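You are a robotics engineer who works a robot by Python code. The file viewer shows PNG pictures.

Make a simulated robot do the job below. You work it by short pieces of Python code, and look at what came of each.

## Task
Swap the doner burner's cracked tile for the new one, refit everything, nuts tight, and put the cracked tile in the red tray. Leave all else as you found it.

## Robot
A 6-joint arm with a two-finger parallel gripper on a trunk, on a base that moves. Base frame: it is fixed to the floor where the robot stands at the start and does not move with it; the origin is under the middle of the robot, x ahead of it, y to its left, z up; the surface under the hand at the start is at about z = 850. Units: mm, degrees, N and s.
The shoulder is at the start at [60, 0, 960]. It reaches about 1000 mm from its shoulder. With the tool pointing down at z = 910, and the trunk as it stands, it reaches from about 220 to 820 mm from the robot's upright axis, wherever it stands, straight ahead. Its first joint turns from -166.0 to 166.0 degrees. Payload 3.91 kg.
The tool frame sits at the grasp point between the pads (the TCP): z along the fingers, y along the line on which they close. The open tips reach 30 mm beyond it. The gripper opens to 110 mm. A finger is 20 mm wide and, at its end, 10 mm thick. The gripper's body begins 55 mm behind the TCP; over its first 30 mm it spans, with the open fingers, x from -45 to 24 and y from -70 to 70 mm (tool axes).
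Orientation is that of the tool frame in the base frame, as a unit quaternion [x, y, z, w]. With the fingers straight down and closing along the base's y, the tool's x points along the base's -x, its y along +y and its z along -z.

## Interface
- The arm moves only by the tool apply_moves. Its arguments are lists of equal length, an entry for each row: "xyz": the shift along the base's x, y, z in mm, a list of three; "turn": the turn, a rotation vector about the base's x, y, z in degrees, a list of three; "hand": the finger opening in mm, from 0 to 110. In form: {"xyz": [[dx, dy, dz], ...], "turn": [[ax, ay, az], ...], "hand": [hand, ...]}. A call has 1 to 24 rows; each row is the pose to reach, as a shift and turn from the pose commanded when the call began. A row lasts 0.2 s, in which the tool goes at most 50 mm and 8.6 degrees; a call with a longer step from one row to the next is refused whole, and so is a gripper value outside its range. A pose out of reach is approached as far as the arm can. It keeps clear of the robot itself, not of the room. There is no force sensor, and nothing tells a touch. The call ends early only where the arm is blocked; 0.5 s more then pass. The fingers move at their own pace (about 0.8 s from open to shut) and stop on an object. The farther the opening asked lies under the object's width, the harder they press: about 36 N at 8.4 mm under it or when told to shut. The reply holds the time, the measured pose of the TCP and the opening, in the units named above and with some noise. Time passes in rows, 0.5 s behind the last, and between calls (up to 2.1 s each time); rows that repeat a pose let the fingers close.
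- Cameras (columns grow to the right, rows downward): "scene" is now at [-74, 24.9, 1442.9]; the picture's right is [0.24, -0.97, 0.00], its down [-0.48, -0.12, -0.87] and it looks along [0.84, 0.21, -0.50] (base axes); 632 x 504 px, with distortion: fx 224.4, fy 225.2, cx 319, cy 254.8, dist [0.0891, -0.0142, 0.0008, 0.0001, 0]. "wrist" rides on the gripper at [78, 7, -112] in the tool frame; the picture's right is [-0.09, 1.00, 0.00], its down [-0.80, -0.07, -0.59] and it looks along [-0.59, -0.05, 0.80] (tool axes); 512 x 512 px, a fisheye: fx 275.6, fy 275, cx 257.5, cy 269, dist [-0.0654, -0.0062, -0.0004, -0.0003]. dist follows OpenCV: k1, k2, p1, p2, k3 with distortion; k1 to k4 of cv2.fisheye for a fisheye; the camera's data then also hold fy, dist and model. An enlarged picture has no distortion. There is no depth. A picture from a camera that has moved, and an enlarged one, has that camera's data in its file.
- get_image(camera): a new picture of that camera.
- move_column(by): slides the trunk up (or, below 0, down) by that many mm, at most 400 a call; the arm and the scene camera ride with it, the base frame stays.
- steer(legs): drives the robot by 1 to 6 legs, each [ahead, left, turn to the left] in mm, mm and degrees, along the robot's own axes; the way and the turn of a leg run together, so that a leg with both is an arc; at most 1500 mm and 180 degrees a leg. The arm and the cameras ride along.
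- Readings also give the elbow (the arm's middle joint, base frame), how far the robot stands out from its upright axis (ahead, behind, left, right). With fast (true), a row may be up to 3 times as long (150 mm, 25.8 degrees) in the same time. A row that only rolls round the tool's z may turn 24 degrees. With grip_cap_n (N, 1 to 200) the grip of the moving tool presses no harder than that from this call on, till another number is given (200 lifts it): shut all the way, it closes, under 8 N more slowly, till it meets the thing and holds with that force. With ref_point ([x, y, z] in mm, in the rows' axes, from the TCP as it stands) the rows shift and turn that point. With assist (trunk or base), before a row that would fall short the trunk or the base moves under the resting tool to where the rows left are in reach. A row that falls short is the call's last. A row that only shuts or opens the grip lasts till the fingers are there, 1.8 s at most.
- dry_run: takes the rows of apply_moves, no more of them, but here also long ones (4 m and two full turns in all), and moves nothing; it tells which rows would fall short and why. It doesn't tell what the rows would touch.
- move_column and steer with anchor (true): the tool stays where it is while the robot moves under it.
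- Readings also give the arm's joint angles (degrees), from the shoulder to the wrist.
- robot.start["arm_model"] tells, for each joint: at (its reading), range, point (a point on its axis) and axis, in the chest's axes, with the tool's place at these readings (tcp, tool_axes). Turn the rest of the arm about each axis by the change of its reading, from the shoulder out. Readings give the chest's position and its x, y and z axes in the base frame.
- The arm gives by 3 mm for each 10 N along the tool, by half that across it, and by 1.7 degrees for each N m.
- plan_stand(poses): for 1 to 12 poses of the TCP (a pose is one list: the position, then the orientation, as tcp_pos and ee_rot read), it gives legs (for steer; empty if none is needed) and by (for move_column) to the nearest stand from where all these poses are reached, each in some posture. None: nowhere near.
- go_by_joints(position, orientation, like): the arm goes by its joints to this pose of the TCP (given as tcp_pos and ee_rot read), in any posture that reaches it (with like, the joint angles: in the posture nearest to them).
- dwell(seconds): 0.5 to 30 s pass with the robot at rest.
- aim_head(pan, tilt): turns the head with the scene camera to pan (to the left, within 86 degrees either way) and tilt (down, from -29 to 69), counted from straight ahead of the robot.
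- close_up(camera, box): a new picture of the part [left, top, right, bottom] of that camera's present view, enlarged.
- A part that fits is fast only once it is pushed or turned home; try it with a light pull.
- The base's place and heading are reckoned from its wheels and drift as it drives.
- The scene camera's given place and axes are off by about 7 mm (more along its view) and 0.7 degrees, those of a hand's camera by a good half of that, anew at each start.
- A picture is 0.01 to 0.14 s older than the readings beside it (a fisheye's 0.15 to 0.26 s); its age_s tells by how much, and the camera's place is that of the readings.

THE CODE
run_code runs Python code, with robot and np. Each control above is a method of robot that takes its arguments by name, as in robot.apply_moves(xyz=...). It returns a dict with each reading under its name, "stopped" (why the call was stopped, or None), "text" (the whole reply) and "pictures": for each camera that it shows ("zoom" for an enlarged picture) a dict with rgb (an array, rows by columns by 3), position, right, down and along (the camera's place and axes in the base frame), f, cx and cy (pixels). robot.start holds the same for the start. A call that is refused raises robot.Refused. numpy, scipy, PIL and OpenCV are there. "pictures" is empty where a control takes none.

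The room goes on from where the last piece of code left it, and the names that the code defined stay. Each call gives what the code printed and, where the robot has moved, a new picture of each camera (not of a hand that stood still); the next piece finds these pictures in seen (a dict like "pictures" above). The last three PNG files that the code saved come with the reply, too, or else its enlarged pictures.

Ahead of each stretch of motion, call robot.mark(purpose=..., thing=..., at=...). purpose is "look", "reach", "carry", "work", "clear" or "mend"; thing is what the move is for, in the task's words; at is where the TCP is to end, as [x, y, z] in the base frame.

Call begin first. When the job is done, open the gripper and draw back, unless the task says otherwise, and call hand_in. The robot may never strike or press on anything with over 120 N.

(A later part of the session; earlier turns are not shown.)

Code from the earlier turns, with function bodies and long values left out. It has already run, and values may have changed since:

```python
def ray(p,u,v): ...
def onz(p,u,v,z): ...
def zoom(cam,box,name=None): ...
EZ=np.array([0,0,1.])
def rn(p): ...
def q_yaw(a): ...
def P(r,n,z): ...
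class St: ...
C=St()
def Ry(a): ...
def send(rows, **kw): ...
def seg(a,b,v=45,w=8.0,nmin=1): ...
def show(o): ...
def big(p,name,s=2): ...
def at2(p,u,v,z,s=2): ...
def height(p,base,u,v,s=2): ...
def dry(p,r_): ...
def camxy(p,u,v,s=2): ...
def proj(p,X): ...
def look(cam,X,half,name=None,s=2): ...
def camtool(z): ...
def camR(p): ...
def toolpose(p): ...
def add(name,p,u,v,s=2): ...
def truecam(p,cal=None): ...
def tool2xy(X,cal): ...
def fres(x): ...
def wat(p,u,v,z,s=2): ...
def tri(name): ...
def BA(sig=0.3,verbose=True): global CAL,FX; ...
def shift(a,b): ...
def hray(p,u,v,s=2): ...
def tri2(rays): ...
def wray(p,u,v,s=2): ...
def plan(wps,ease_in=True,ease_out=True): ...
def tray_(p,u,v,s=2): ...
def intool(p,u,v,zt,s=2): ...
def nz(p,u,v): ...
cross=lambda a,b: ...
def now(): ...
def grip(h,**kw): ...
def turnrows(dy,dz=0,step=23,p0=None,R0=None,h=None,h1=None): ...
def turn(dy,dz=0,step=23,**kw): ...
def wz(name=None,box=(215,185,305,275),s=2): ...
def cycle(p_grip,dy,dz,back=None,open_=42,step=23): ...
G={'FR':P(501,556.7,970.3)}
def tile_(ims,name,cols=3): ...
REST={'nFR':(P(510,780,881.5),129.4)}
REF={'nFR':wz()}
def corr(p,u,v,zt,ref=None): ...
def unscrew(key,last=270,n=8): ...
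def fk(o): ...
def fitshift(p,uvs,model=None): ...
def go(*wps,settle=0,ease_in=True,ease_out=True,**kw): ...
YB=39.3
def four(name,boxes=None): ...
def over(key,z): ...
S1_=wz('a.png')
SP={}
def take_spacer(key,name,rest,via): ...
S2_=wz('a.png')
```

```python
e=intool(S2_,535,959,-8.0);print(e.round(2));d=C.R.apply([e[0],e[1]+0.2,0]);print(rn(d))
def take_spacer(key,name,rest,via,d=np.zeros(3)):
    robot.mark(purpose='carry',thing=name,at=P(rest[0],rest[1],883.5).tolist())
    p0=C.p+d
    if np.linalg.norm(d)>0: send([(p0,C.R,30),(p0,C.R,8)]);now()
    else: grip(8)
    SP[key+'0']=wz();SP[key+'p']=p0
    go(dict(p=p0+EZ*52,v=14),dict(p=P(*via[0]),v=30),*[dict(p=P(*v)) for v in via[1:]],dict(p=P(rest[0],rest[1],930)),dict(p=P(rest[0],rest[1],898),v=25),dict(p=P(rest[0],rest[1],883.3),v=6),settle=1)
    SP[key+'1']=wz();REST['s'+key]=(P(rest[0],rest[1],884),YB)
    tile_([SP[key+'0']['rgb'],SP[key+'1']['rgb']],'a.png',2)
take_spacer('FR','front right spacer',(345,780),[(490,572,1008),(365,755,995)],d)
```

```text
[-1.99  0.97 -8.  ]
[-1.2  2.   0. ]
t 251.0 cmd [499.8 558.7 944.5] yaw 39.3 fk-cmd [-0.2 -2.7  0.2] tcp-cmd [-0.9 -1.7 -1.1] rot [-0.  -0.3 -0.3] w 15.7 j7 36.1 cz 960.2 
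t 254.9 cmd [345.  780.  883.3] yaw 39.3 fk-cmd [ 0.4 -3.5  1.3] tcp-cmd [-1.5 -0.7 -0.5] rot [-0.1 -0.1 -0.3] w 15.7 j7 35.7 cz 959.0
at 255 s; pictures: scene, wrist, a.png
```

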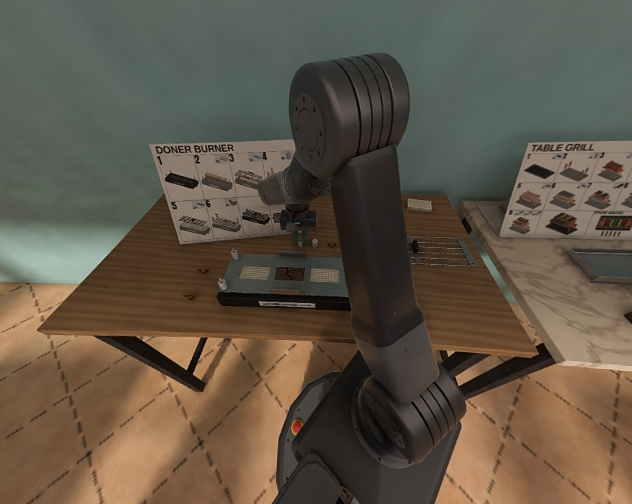

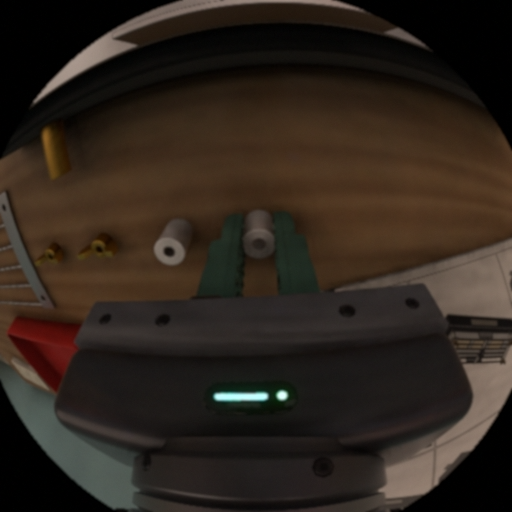

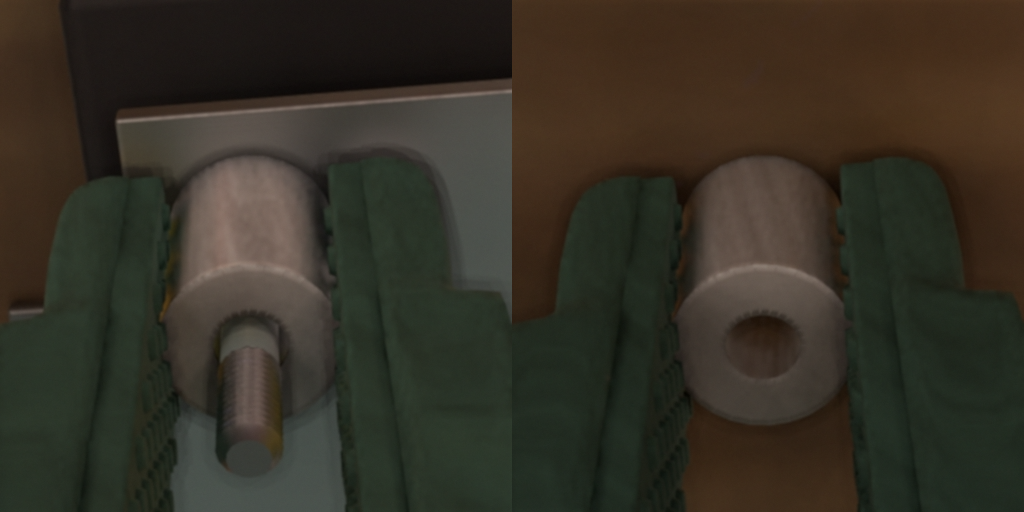

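```python
robot.mark(purpose='clear',thing='front right spacer',at=P(345,780,920).tolist())
grip(38);REF['sFR']=wz()
robot.mark(purpose='reach',thing='back left spacer',at=over('BL',944.5).tolist())
go(dict(p=P(345,780,920),v=28),dict(p=P(320,755,985)),dict(p=P(195,675,1003)),dict(p=over('BL',992),v=35),dict(p=over('BL',944.5),v=18),settle=1)
S3_=wz('a.png')
```

```text
t 255.9 cmd [345.  780.  883.3] yaw 39.3 fk-cmd [ 0.4 -3.   1. ] tcp-cmd [-1.7 -0.5 -0.8] rot [-0.1 -0.1 -0.3] w 38.0 j7 35.7 cz 959.0 
t 259.0 cmd [170.2 661.5 944.5] yaw 39.3 fk-cmd [ 0.5 -3.1  1.2] tcp-cmd [-2.2 -0.2 -0.7] rot [-0.2 -0.2 -0.3] w 38.0 j7 58.5 cz 959.3
at 259 s; pictures: scene, wrist, a.png
```

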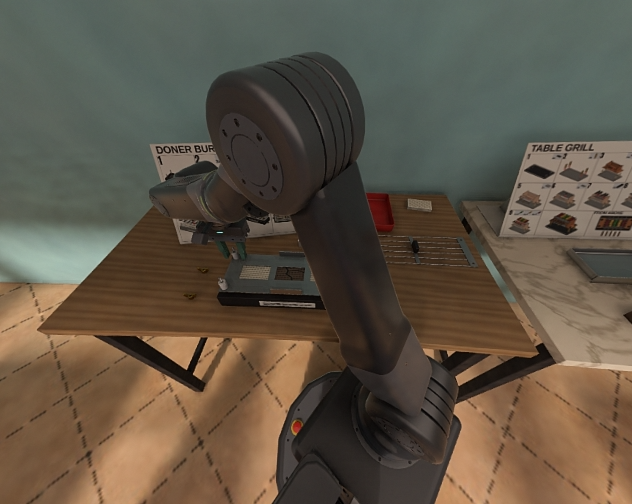

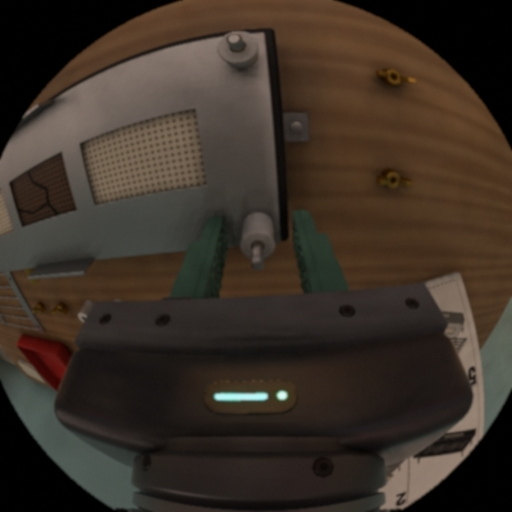

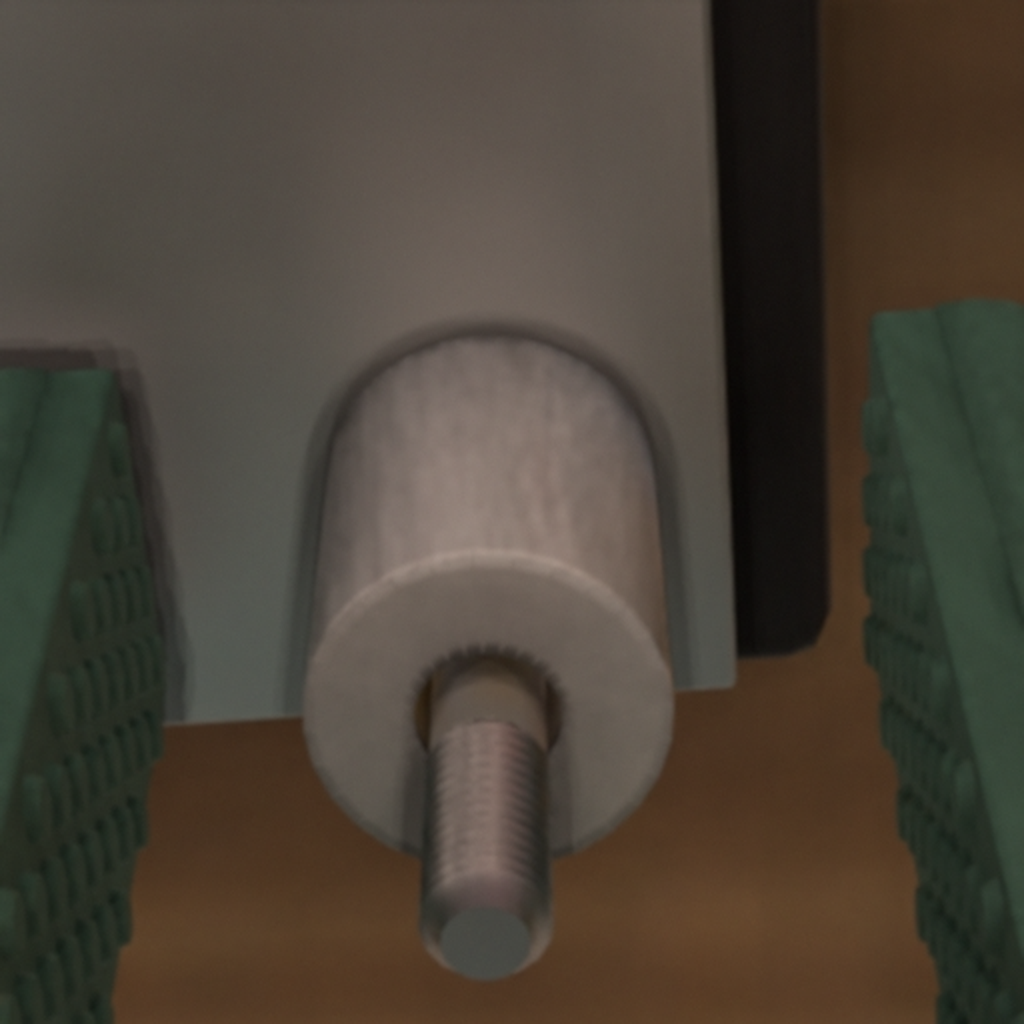

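```python
e=intool(S3_,485,944,-8.5);print(e.round(2));d=C.R.apply([e[0],e[1]+0.2,0]);print(rn(d))
take_spacer('BL','back left spacer',(60,700),[(155,667,1004),(75,695,985)],d)
robot.mark(purpose='clear',thing='back left spacer',at=P(60,700,920).tolist())
print(C.last['width'])
```

```text
[-0.64 -1.11 -8.5 ]
[0.9 0.6 0. ]
t 259.8 cmd [171.1 662.1 944.5] yaw 39.3 fk-cmd [ 0.2 -3.   1.2] tcp-cmd [-3.  -1.1 -1.1] rot [-0.2 -0.2 -0.3] w 15.9 j7 58.4 cz 959.3 
t 263.5 cmd [ 60.  700.  883.3] yaw 39.3 fk-cmd [ 1.5 -2.1  1.7] tcp-cmd [-1.3 -0.5  0. ] rot [-0.1 -0.  -0.1] w 15.9 j7 60.5 cz 959.3 
15.9
at 264 s; pictures: scene, wrist, a.png
```

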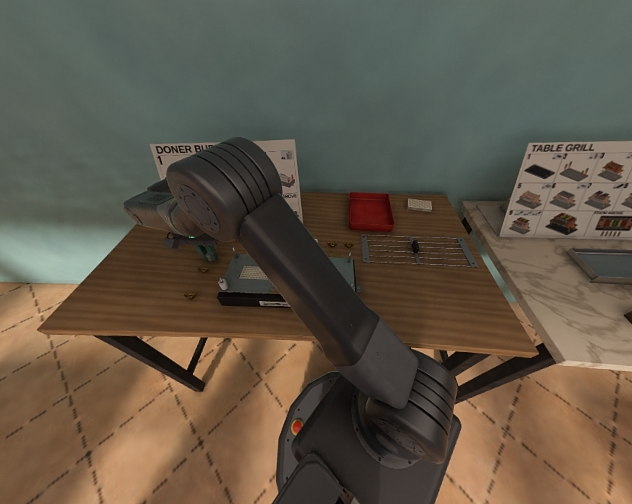

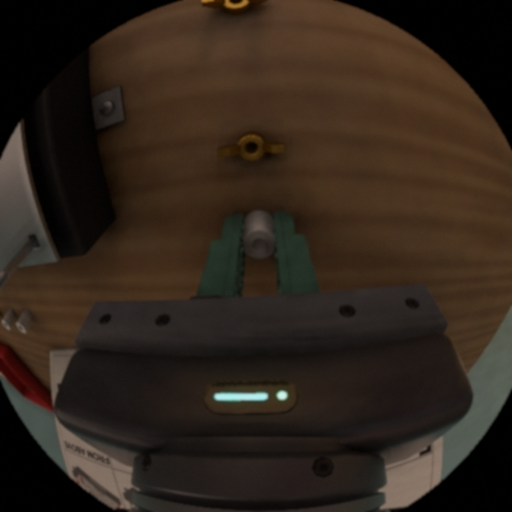

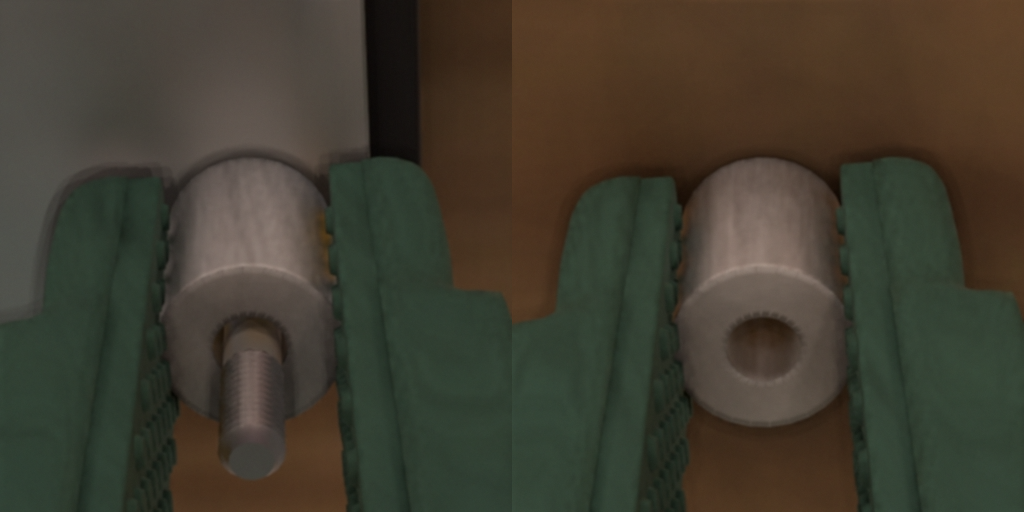

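```python
grip(38);REF['sBL']=wz()
robot.mark(purpose='reach',thing='front left spacer',at=over('FL',944.5).tolist())
go(dict(p=P(60,700,920),v=28),dict(p=P(80,670,988)),dict(p=P(152,578,1003)),dict(p=over('FL',992),v=35),dict(p=over('FL',944.5),v=18),settle=1)
S4_=wz('a.png')
```

```text
t 264.3 cmd [ 60.  700.  883.3] yaw 39.3 fk-cmd [ 1.  -1.9  2.8] tcp-cmd [-1.5 -0.5  0.3] rot [-0.1 -0.  -0.1] w 37.6 j7 60.5 cz 959.3 
t 267.0 cmd [170.2 557.5 944.5] yaw 39.3 fk-cmd [ 1.3 -3.   1. ] tcp-cmd [-0.2 -1.5  0. ] rot [-0.2 -0.1 -0.1] w 37.6 j7 68.9 cz 959.3
at 267 s; pictures: scene, wrist, a.png
```

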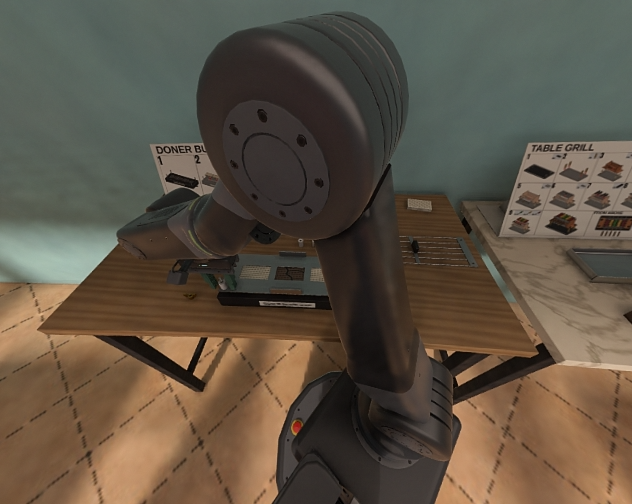

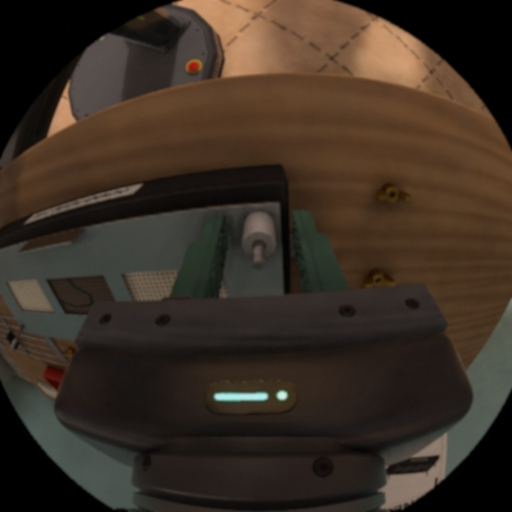

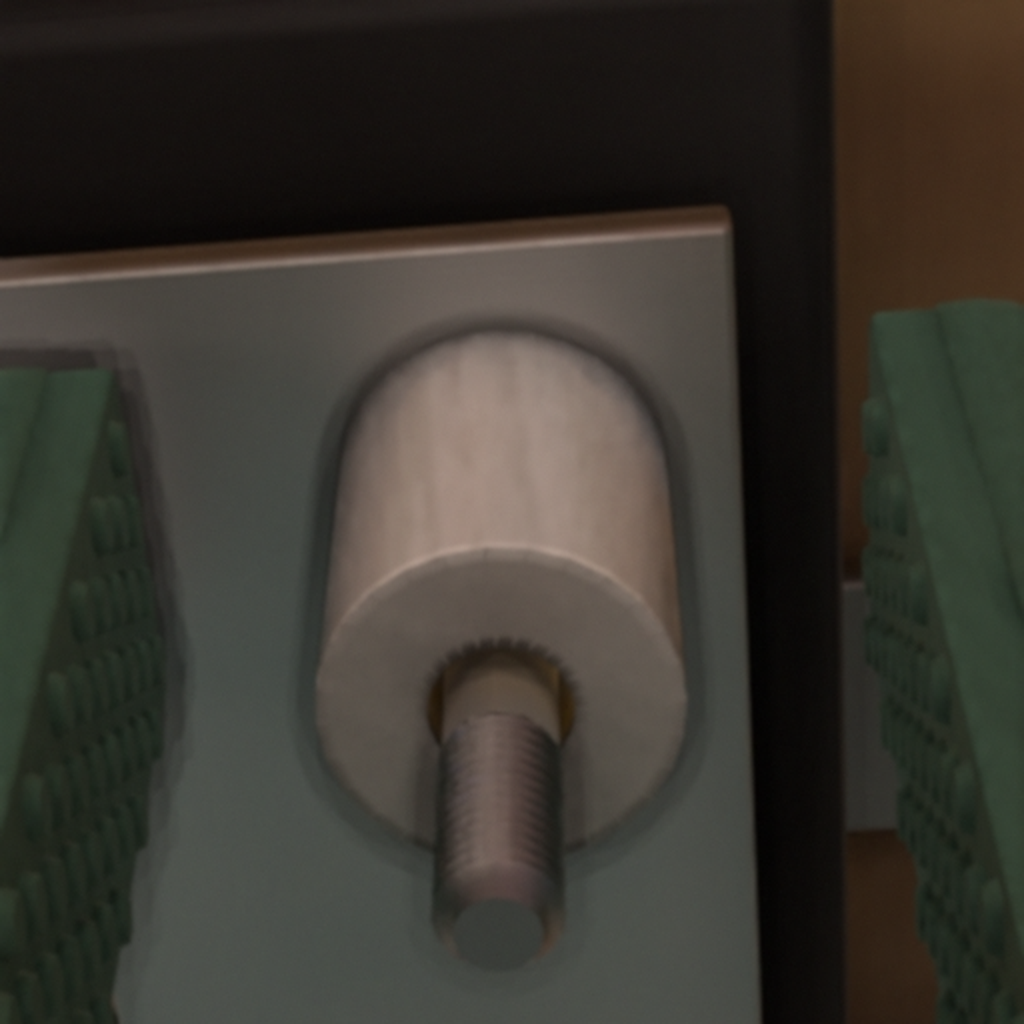

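```python
e=intool(S4_,498,934,-8.5);print(e.round(2))
take_spacer('FL','front left spacer',(60,605),[(155,564,1004),(75,598,985)])
```

```text
[-0.15 -0.5  -8.5 ]
t 267.8 cmd [170.2 557.5 944.5] yaw 39.3 fk-cmd [ 1.6 -3.1  1. ] tcp-cmd [-0.6 -1.5 -0.2] rot [-0.2 -0.1 -0.1] w 16.3 j7 68.9 cz 959.3 
t 270.9 cmd [ 60.  605.  883.3] yaw 39.3 fk-cmd [ 0.6 -2.5  1.3] tcp-cmd [-1.6 -2.3 -0.1] rot [-0.2 -0.1 -0.1] w 16.2 j7 68.4 cz 959.3
at 271 s; pictures: scene, wrist, a.png
```

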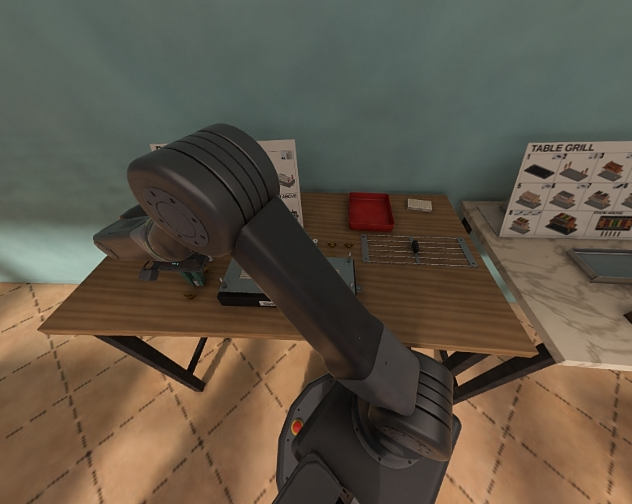

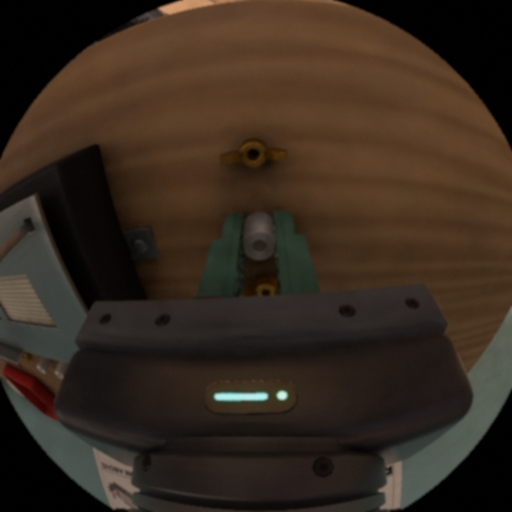

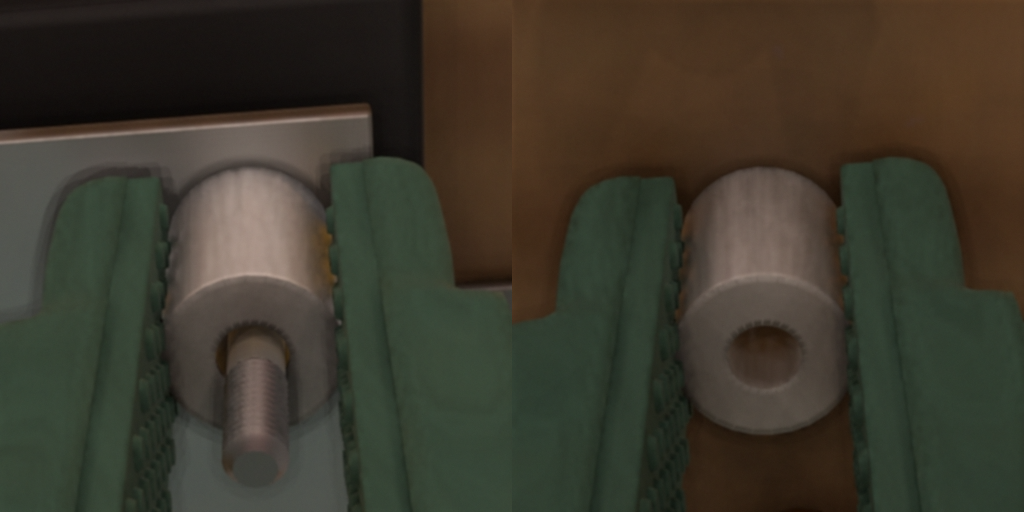

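```python
robot.mark(purpose='clear',thing='front left spacer',at=P(60,605,920).tolist())
grip(38);REF['sFL']=wz()
YT=-50.7
robot.mark(purpose='reach',thing='frame',at=P(335.5,545.3,942.5).tolist())
go(dict(p=P(60,605,920),v=28),dict(p=P(95,595,1000),R=Ry(20),w=15,h=34),dict(p=P(230,565,1010),R=Ry(-25),w=15,h=28),dict(p=P(322,548,995),R=Ry(YT),w=15,h=26),dict(p=P(335.5,545.3,975),v=25),dict(p=P(335.5,545.3,944),v=14),fast=True,settle=1)
T1=wz('a.png',box=(190,150,330,290));HF0=zoom('scene',[205,235,370,315]);big(HF0,'b.png')
```

```text
t 271.7 cmd [ 60.  605.  883.3] yaw 39.3 fk-cmd [ 0.6 -2.5  1.3] tcp-cmd [-2.  -0.7 -1.4] rot [-0.4 -0.3 -0.1] w 37.6 j7 68.5 cz 959.3 
t 275.1 cmd [335.5 545.3 944. ] yaw -50.7 fk-cmd [ 0.8 -2.9  0.8] tcp-cmd [-1.6 -1.1 -0.5] rot [ 0.   0.  -0.2] w 25.8 j7 150.2 cz 959.8
at 275 s; pictures: scene, wrist, a.png, b.png
```

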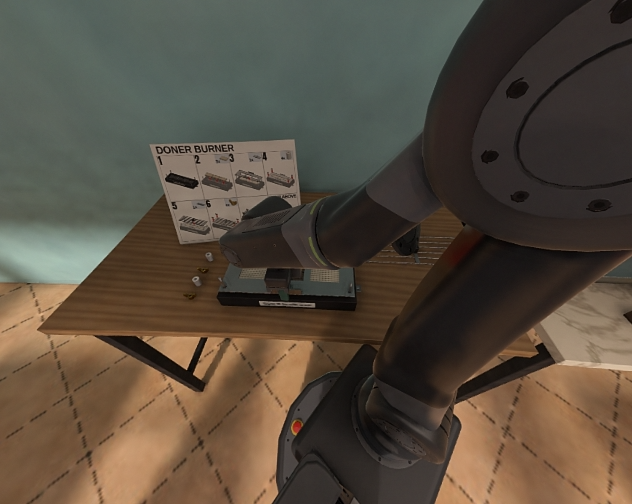

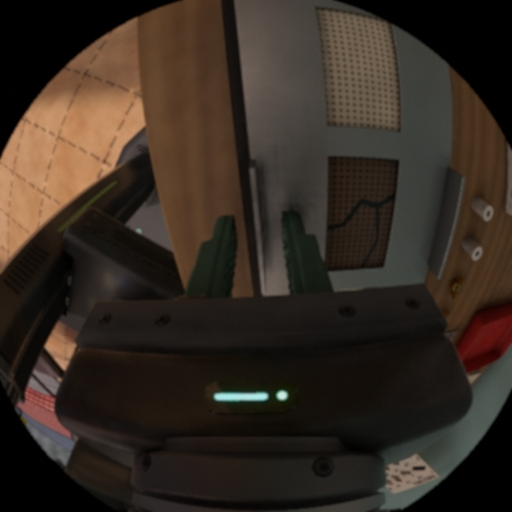

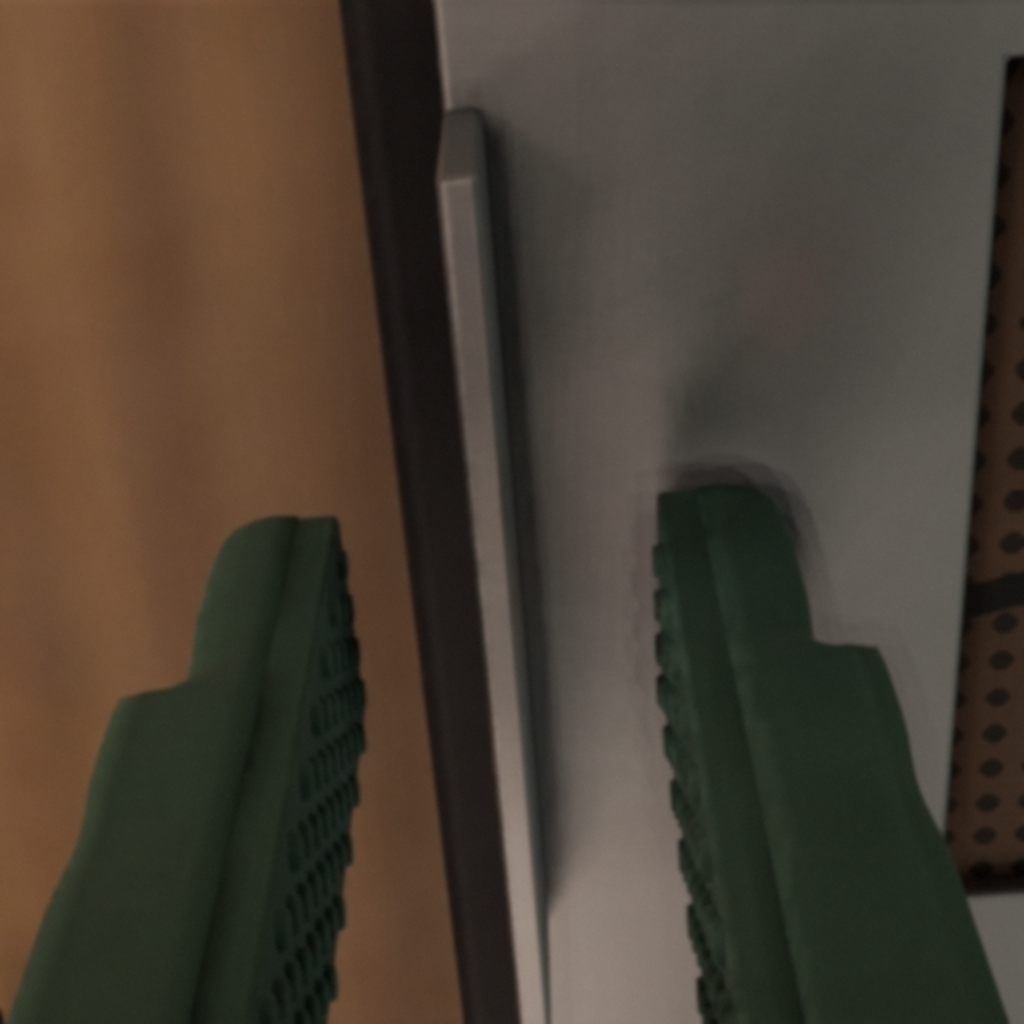

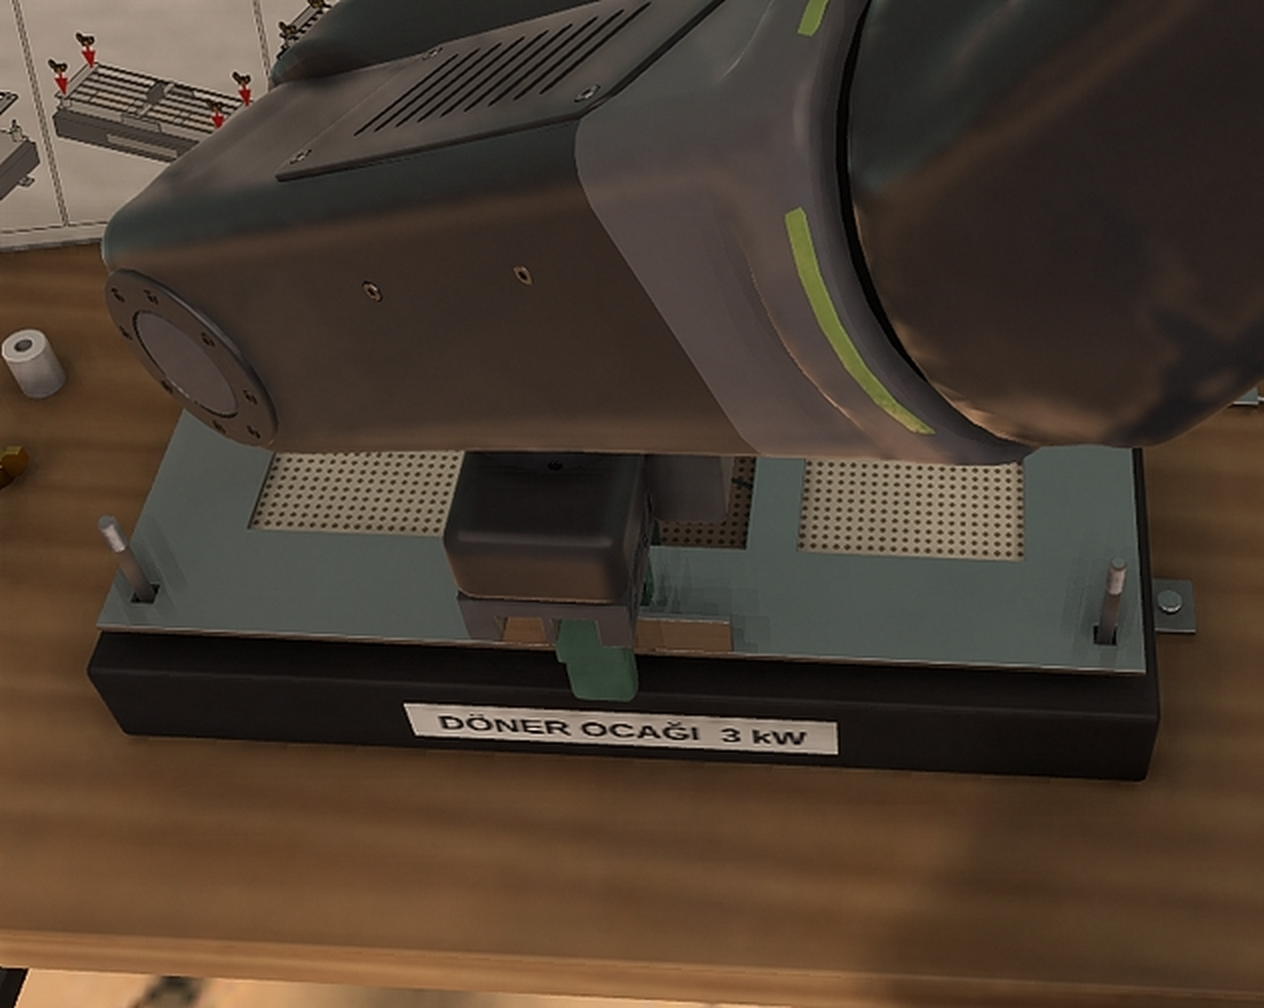

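```python
print(intool(T1,457,180,15.7).round(2),intool(T1,530,1020,15.7).round(2),intool(T1,464,112,33.7).round(2))
BOXH={'FL':(212,272,238,293),'FR':(338,277,364,298)}
def head2(name):
    D={k:zoom('scene',b) for k,b in BOXH.items()};tile_([D[k]['rgb'] for k in BOXH],name,2);return D
HF1=head2('a.png')
BW=(300,120,480,300)
FW0=wz('b.png',box=BW)
```

```text
[40.36 -0.33 15.7 ] [-36.11  -0.6   15.7 ] [40.4 -0.1 33.7]
at 275 s; pictures: a.png, b.png
```

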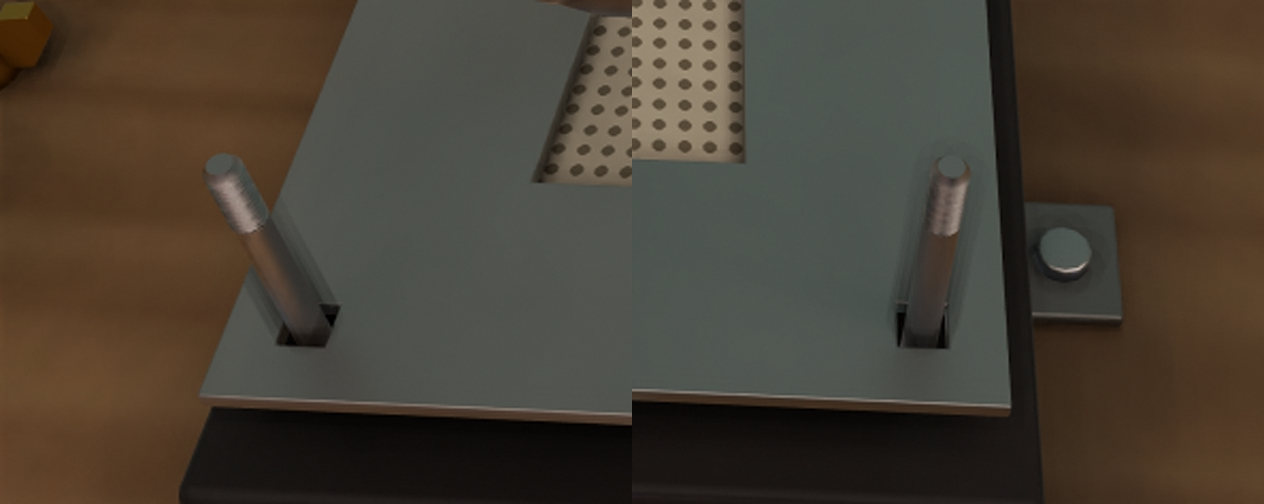

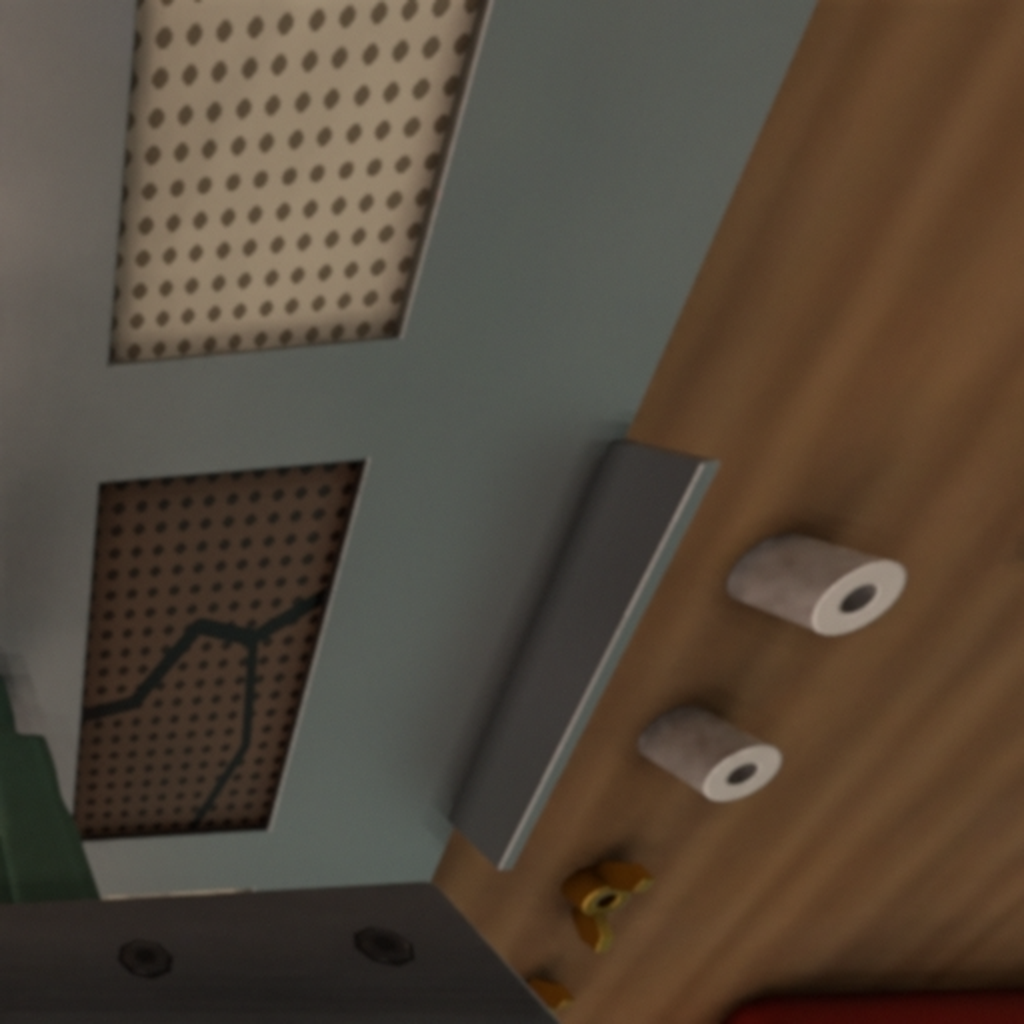

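```python
G['frame']=P(335.5,545.0,942.0)
robot.mark(purpose='carry',thing='frame',at=P(735,545,885).tolist())
send([(G['frame'],C.R,18),(G['frame'],C.R,0)]);now()
FW1=wz(box=BW);HF2=head2('a.png')
go(dict(p=G['frame']+EZ*8,v=4),settle=1)
FW2=wz(box=BW);HF3=head2('b.png');tile_([FW1['rgb'],FW2['rgb']],'c.png',2)
```

```text
t 276.0 cmd [335.5 545.  942. ] yaw -50.7 fk-cmd [-0.  -2.1  0.6] tcp-cmd [-0.7 -1.  -0.4] rot [-0.3 -0.  -0.2] w 2.8 j7 150.2 cz 959.8 
t 277.3 cmd [335.5 545.  950. ] yaw -50.7 fk-cmd [ 0.4 -1.8 -0.8] tcp-cmd [-0.8  0.  -1.7] rot [-0.6  0.6 -0.2] w 2.8 j7 149.4 cz 959.8
at 277 s; pictures: scene, wrist, a.png, b.png, c.png
```

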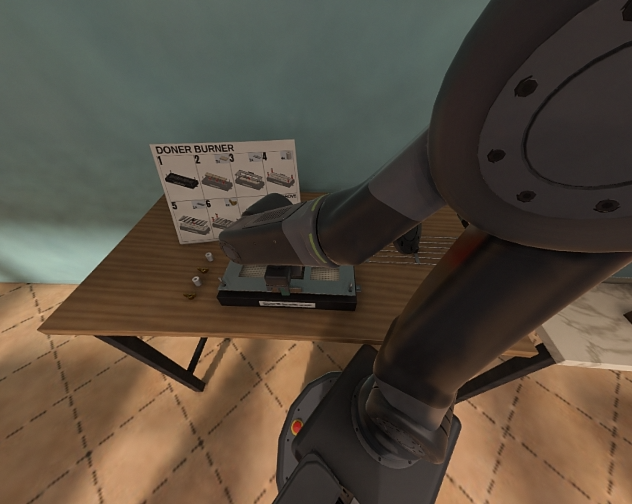

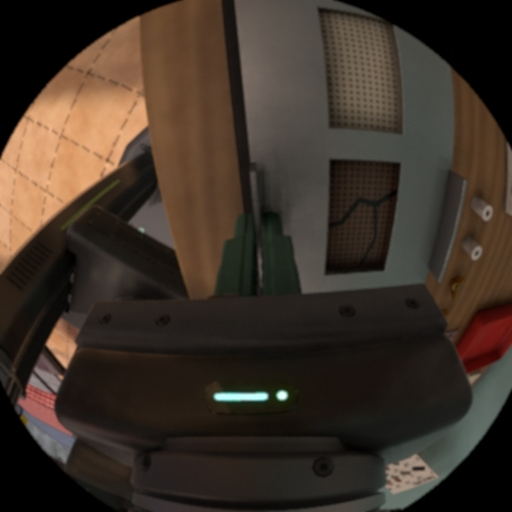

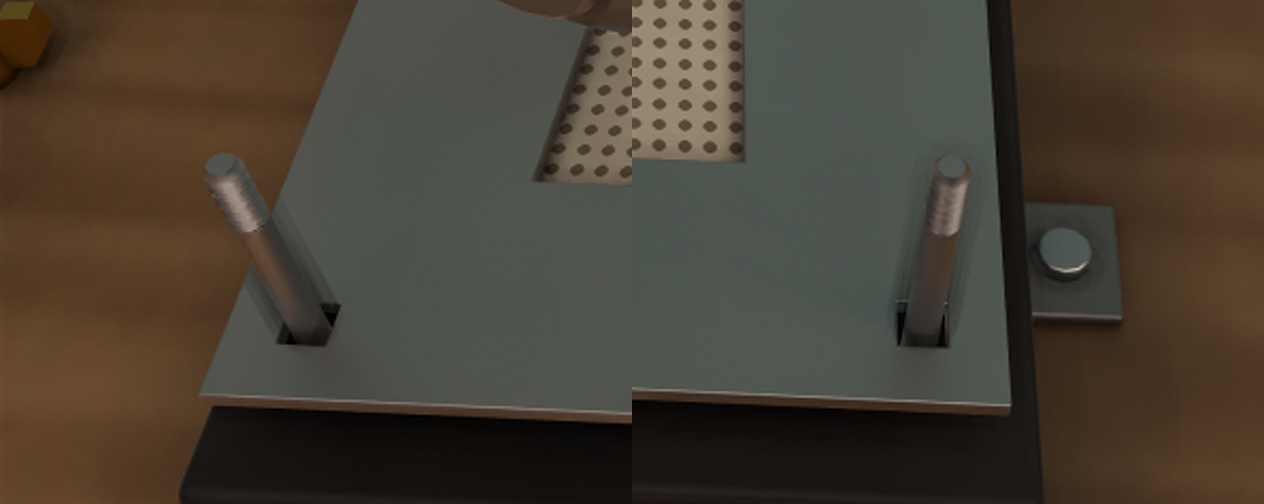

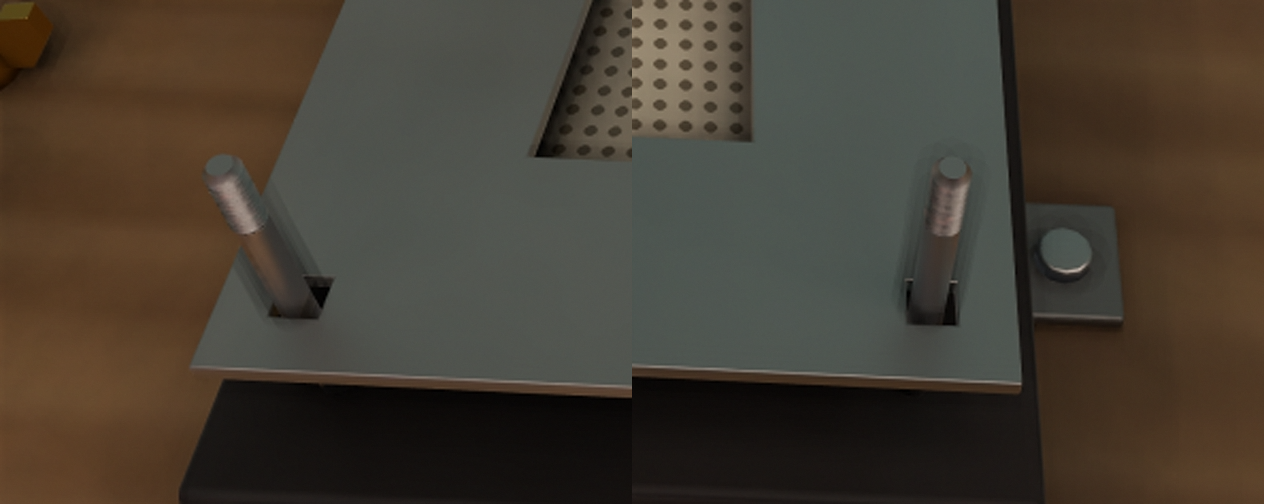

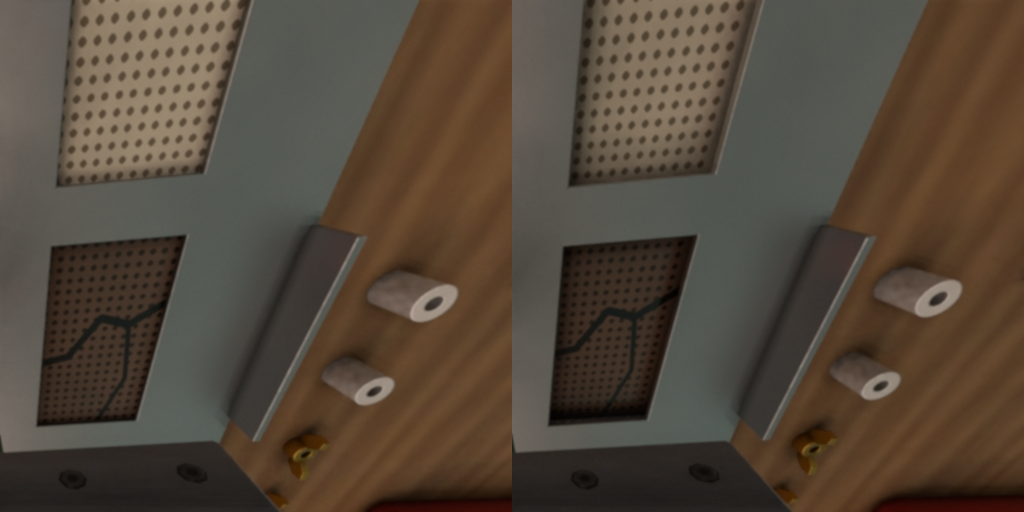

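```python
G['frame']=P(334.8,545.0,942.0)
go(dict(p=G['frame']+EZ*12,v=6),dict(p=G['frame']+EZ*53,v=10),settle=1)
FW3=wz('a.png',box=BW)
BOXH={'FL':(205,266,237,292),'FR':(336,270,368,296)}
HF4=head2('b.png')
```

```text
t 279.2 cmd [334.8 545.  995. ] yaw -50.7 fk-cmd [ 0.9 -2.4  1. ] tcp-cmd [-0.6 -1.7  0. ] rot [-0.3  0.1 -0.1] w 2.8 j7 150.0 cz 959.8
at 279 s; pictures: scene, wrist, a.png, b.png
```

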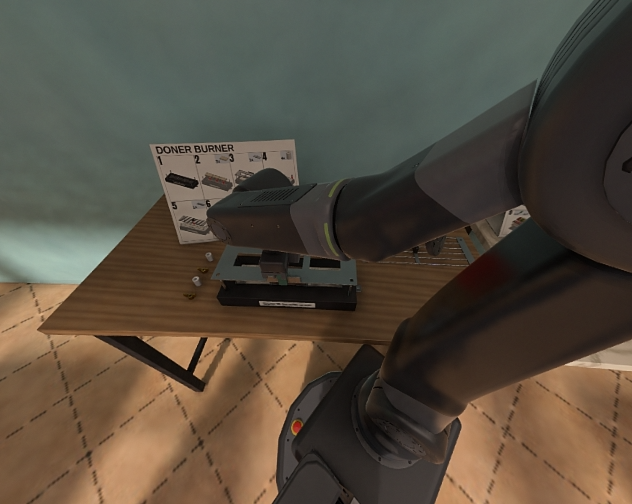

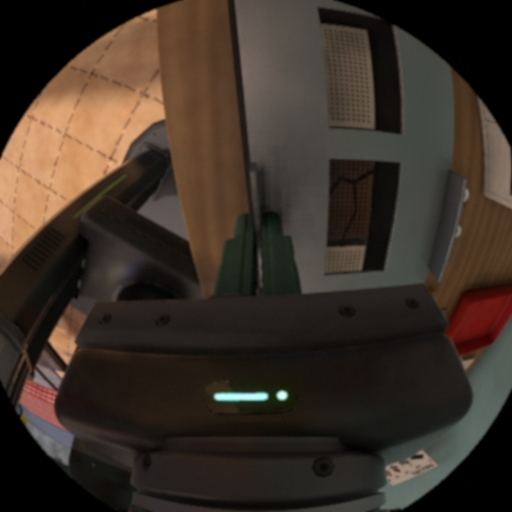

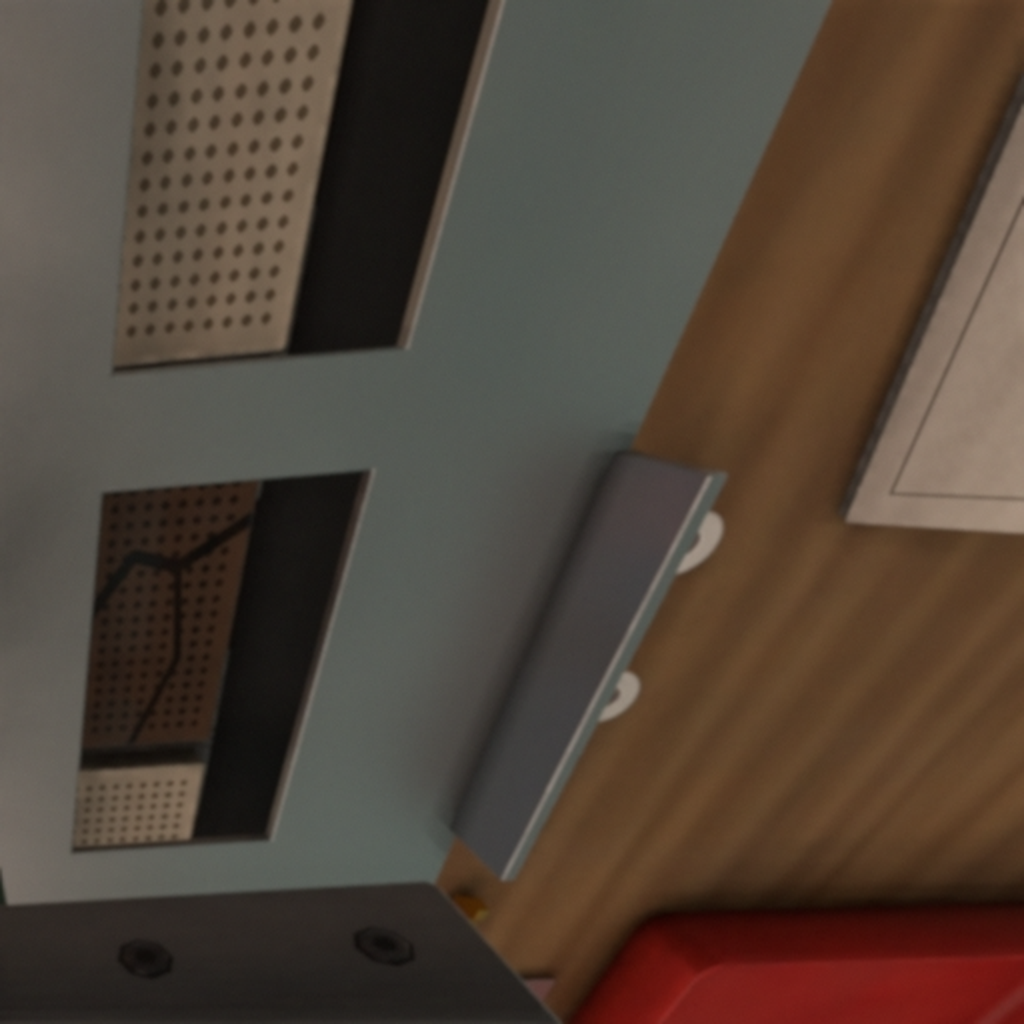

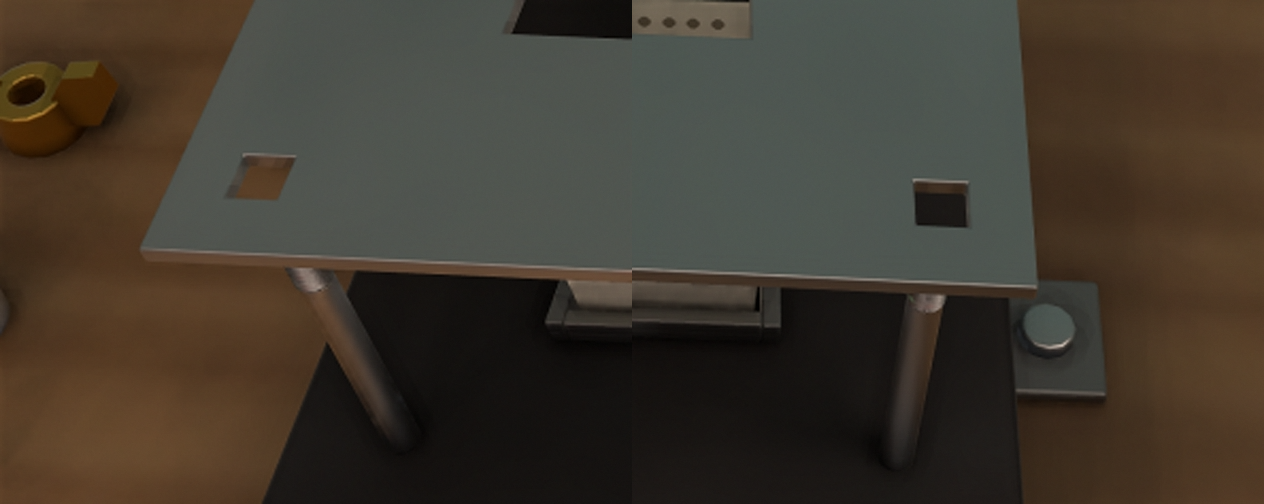

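```python
go(dict(p=P(340,548,1014),v=20),dict(p=P(520,590,1018),v=38),dict(p=P(700,565,1010),v=38),dict(p=P(735,548,975),v=35),dict(p=P(735,548,903),v=28),dict(p=P(735,548,884.3),v=6),settle=1)
FW4=wz('a.png',box=BW)
```

```text
t 284.3 cmd [735.  548.  884.3] yaw -50.7 fk-cmd [-0.7 -3.4 -0.1] tcp-cmd [-1.3 -2.4 -0.2] rot [ 0.  -0.3 -0.2] w 2.8 j7 71.2 cz 959.3
at 284 s; pictures: scene, wrist, a.png
```

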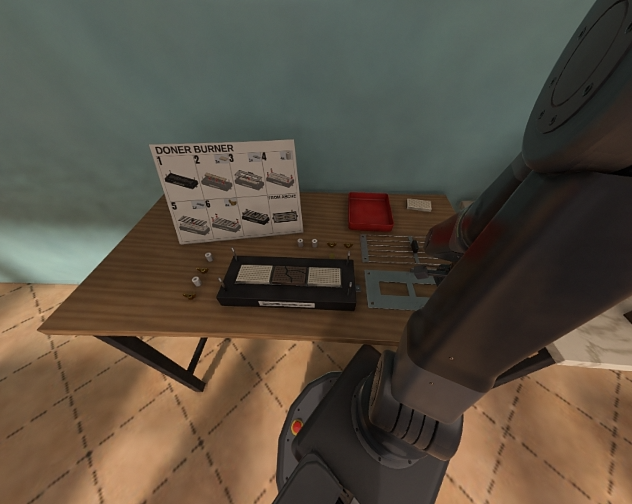

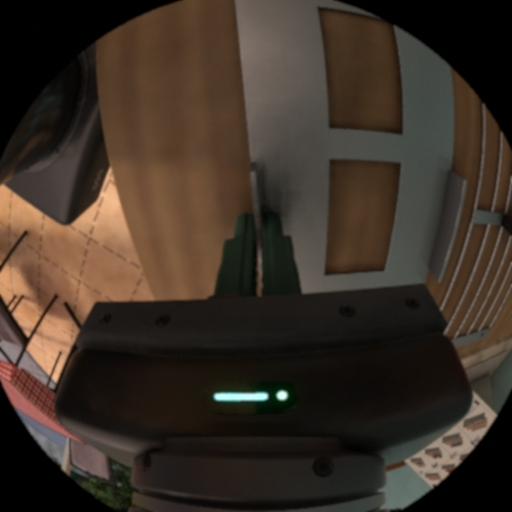

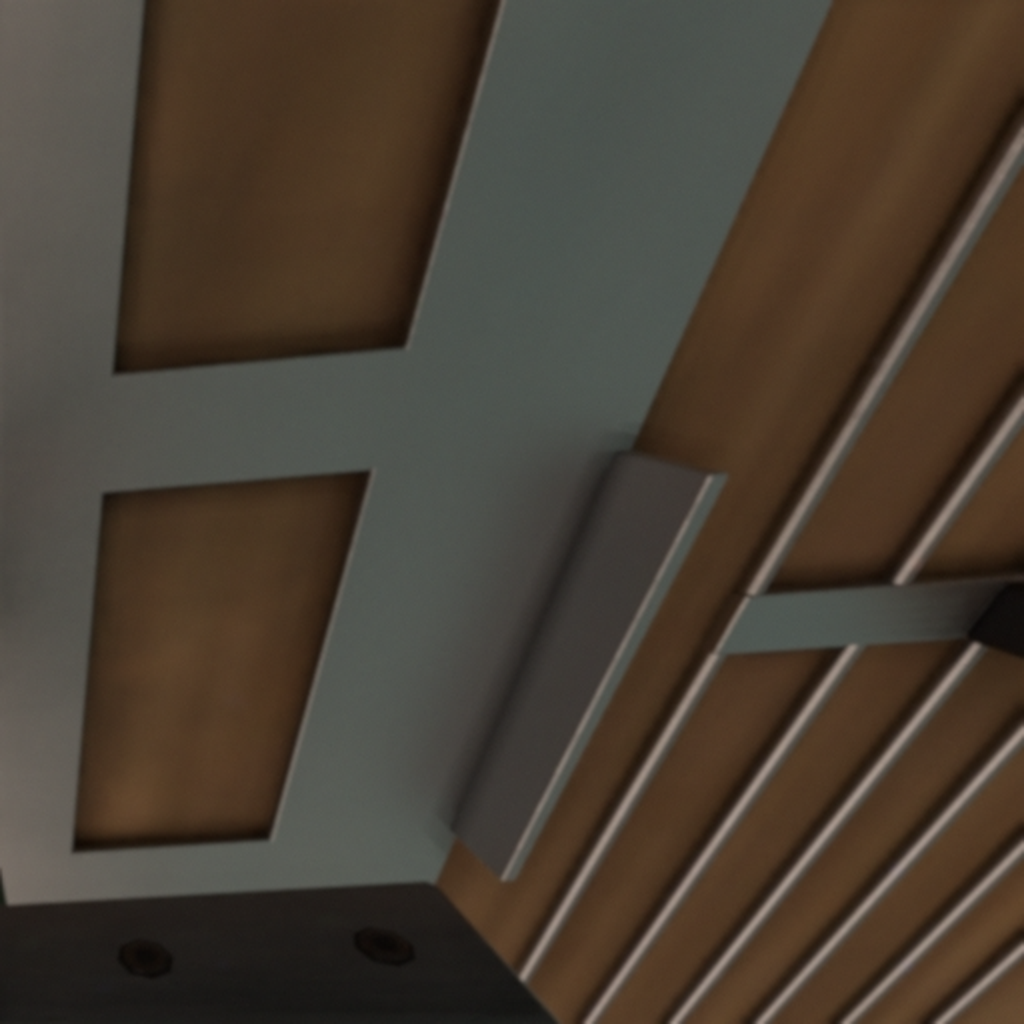

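```python
REST['frame']=(P(735,548,884.3),YT)
robot.mark(purpose='clear',thing='frame',at=P(735,548,915).tolist())
grip(26);FW5=wz(box=BW);T2=wz(box=(190,150,330,290))
print(shift(FW4,FW5))
HT=zoom('scene',[262,252,318,297]);big(HT,'a.png');HT2=zoom('scene',[205,235,370,315]);big(HT2,'b.png');big(FW5,'c.png')
```

```text
t 285.1 cmd [735.  548.  884.3] yaw -50.7 fk-cmd [-0.2 -2.7 -0.1] tcp-cmd [-1.3 -2.  -0.3] rot [ 0.  -0.3 -0.2] w 25.7 j7 71.2 cz 959.3 
((0.3660347068174872, 0.5725493519994984), 0.6827914379537106)
at 285 s; pictures: scene, wrist, a.png, b.png, c.png
```

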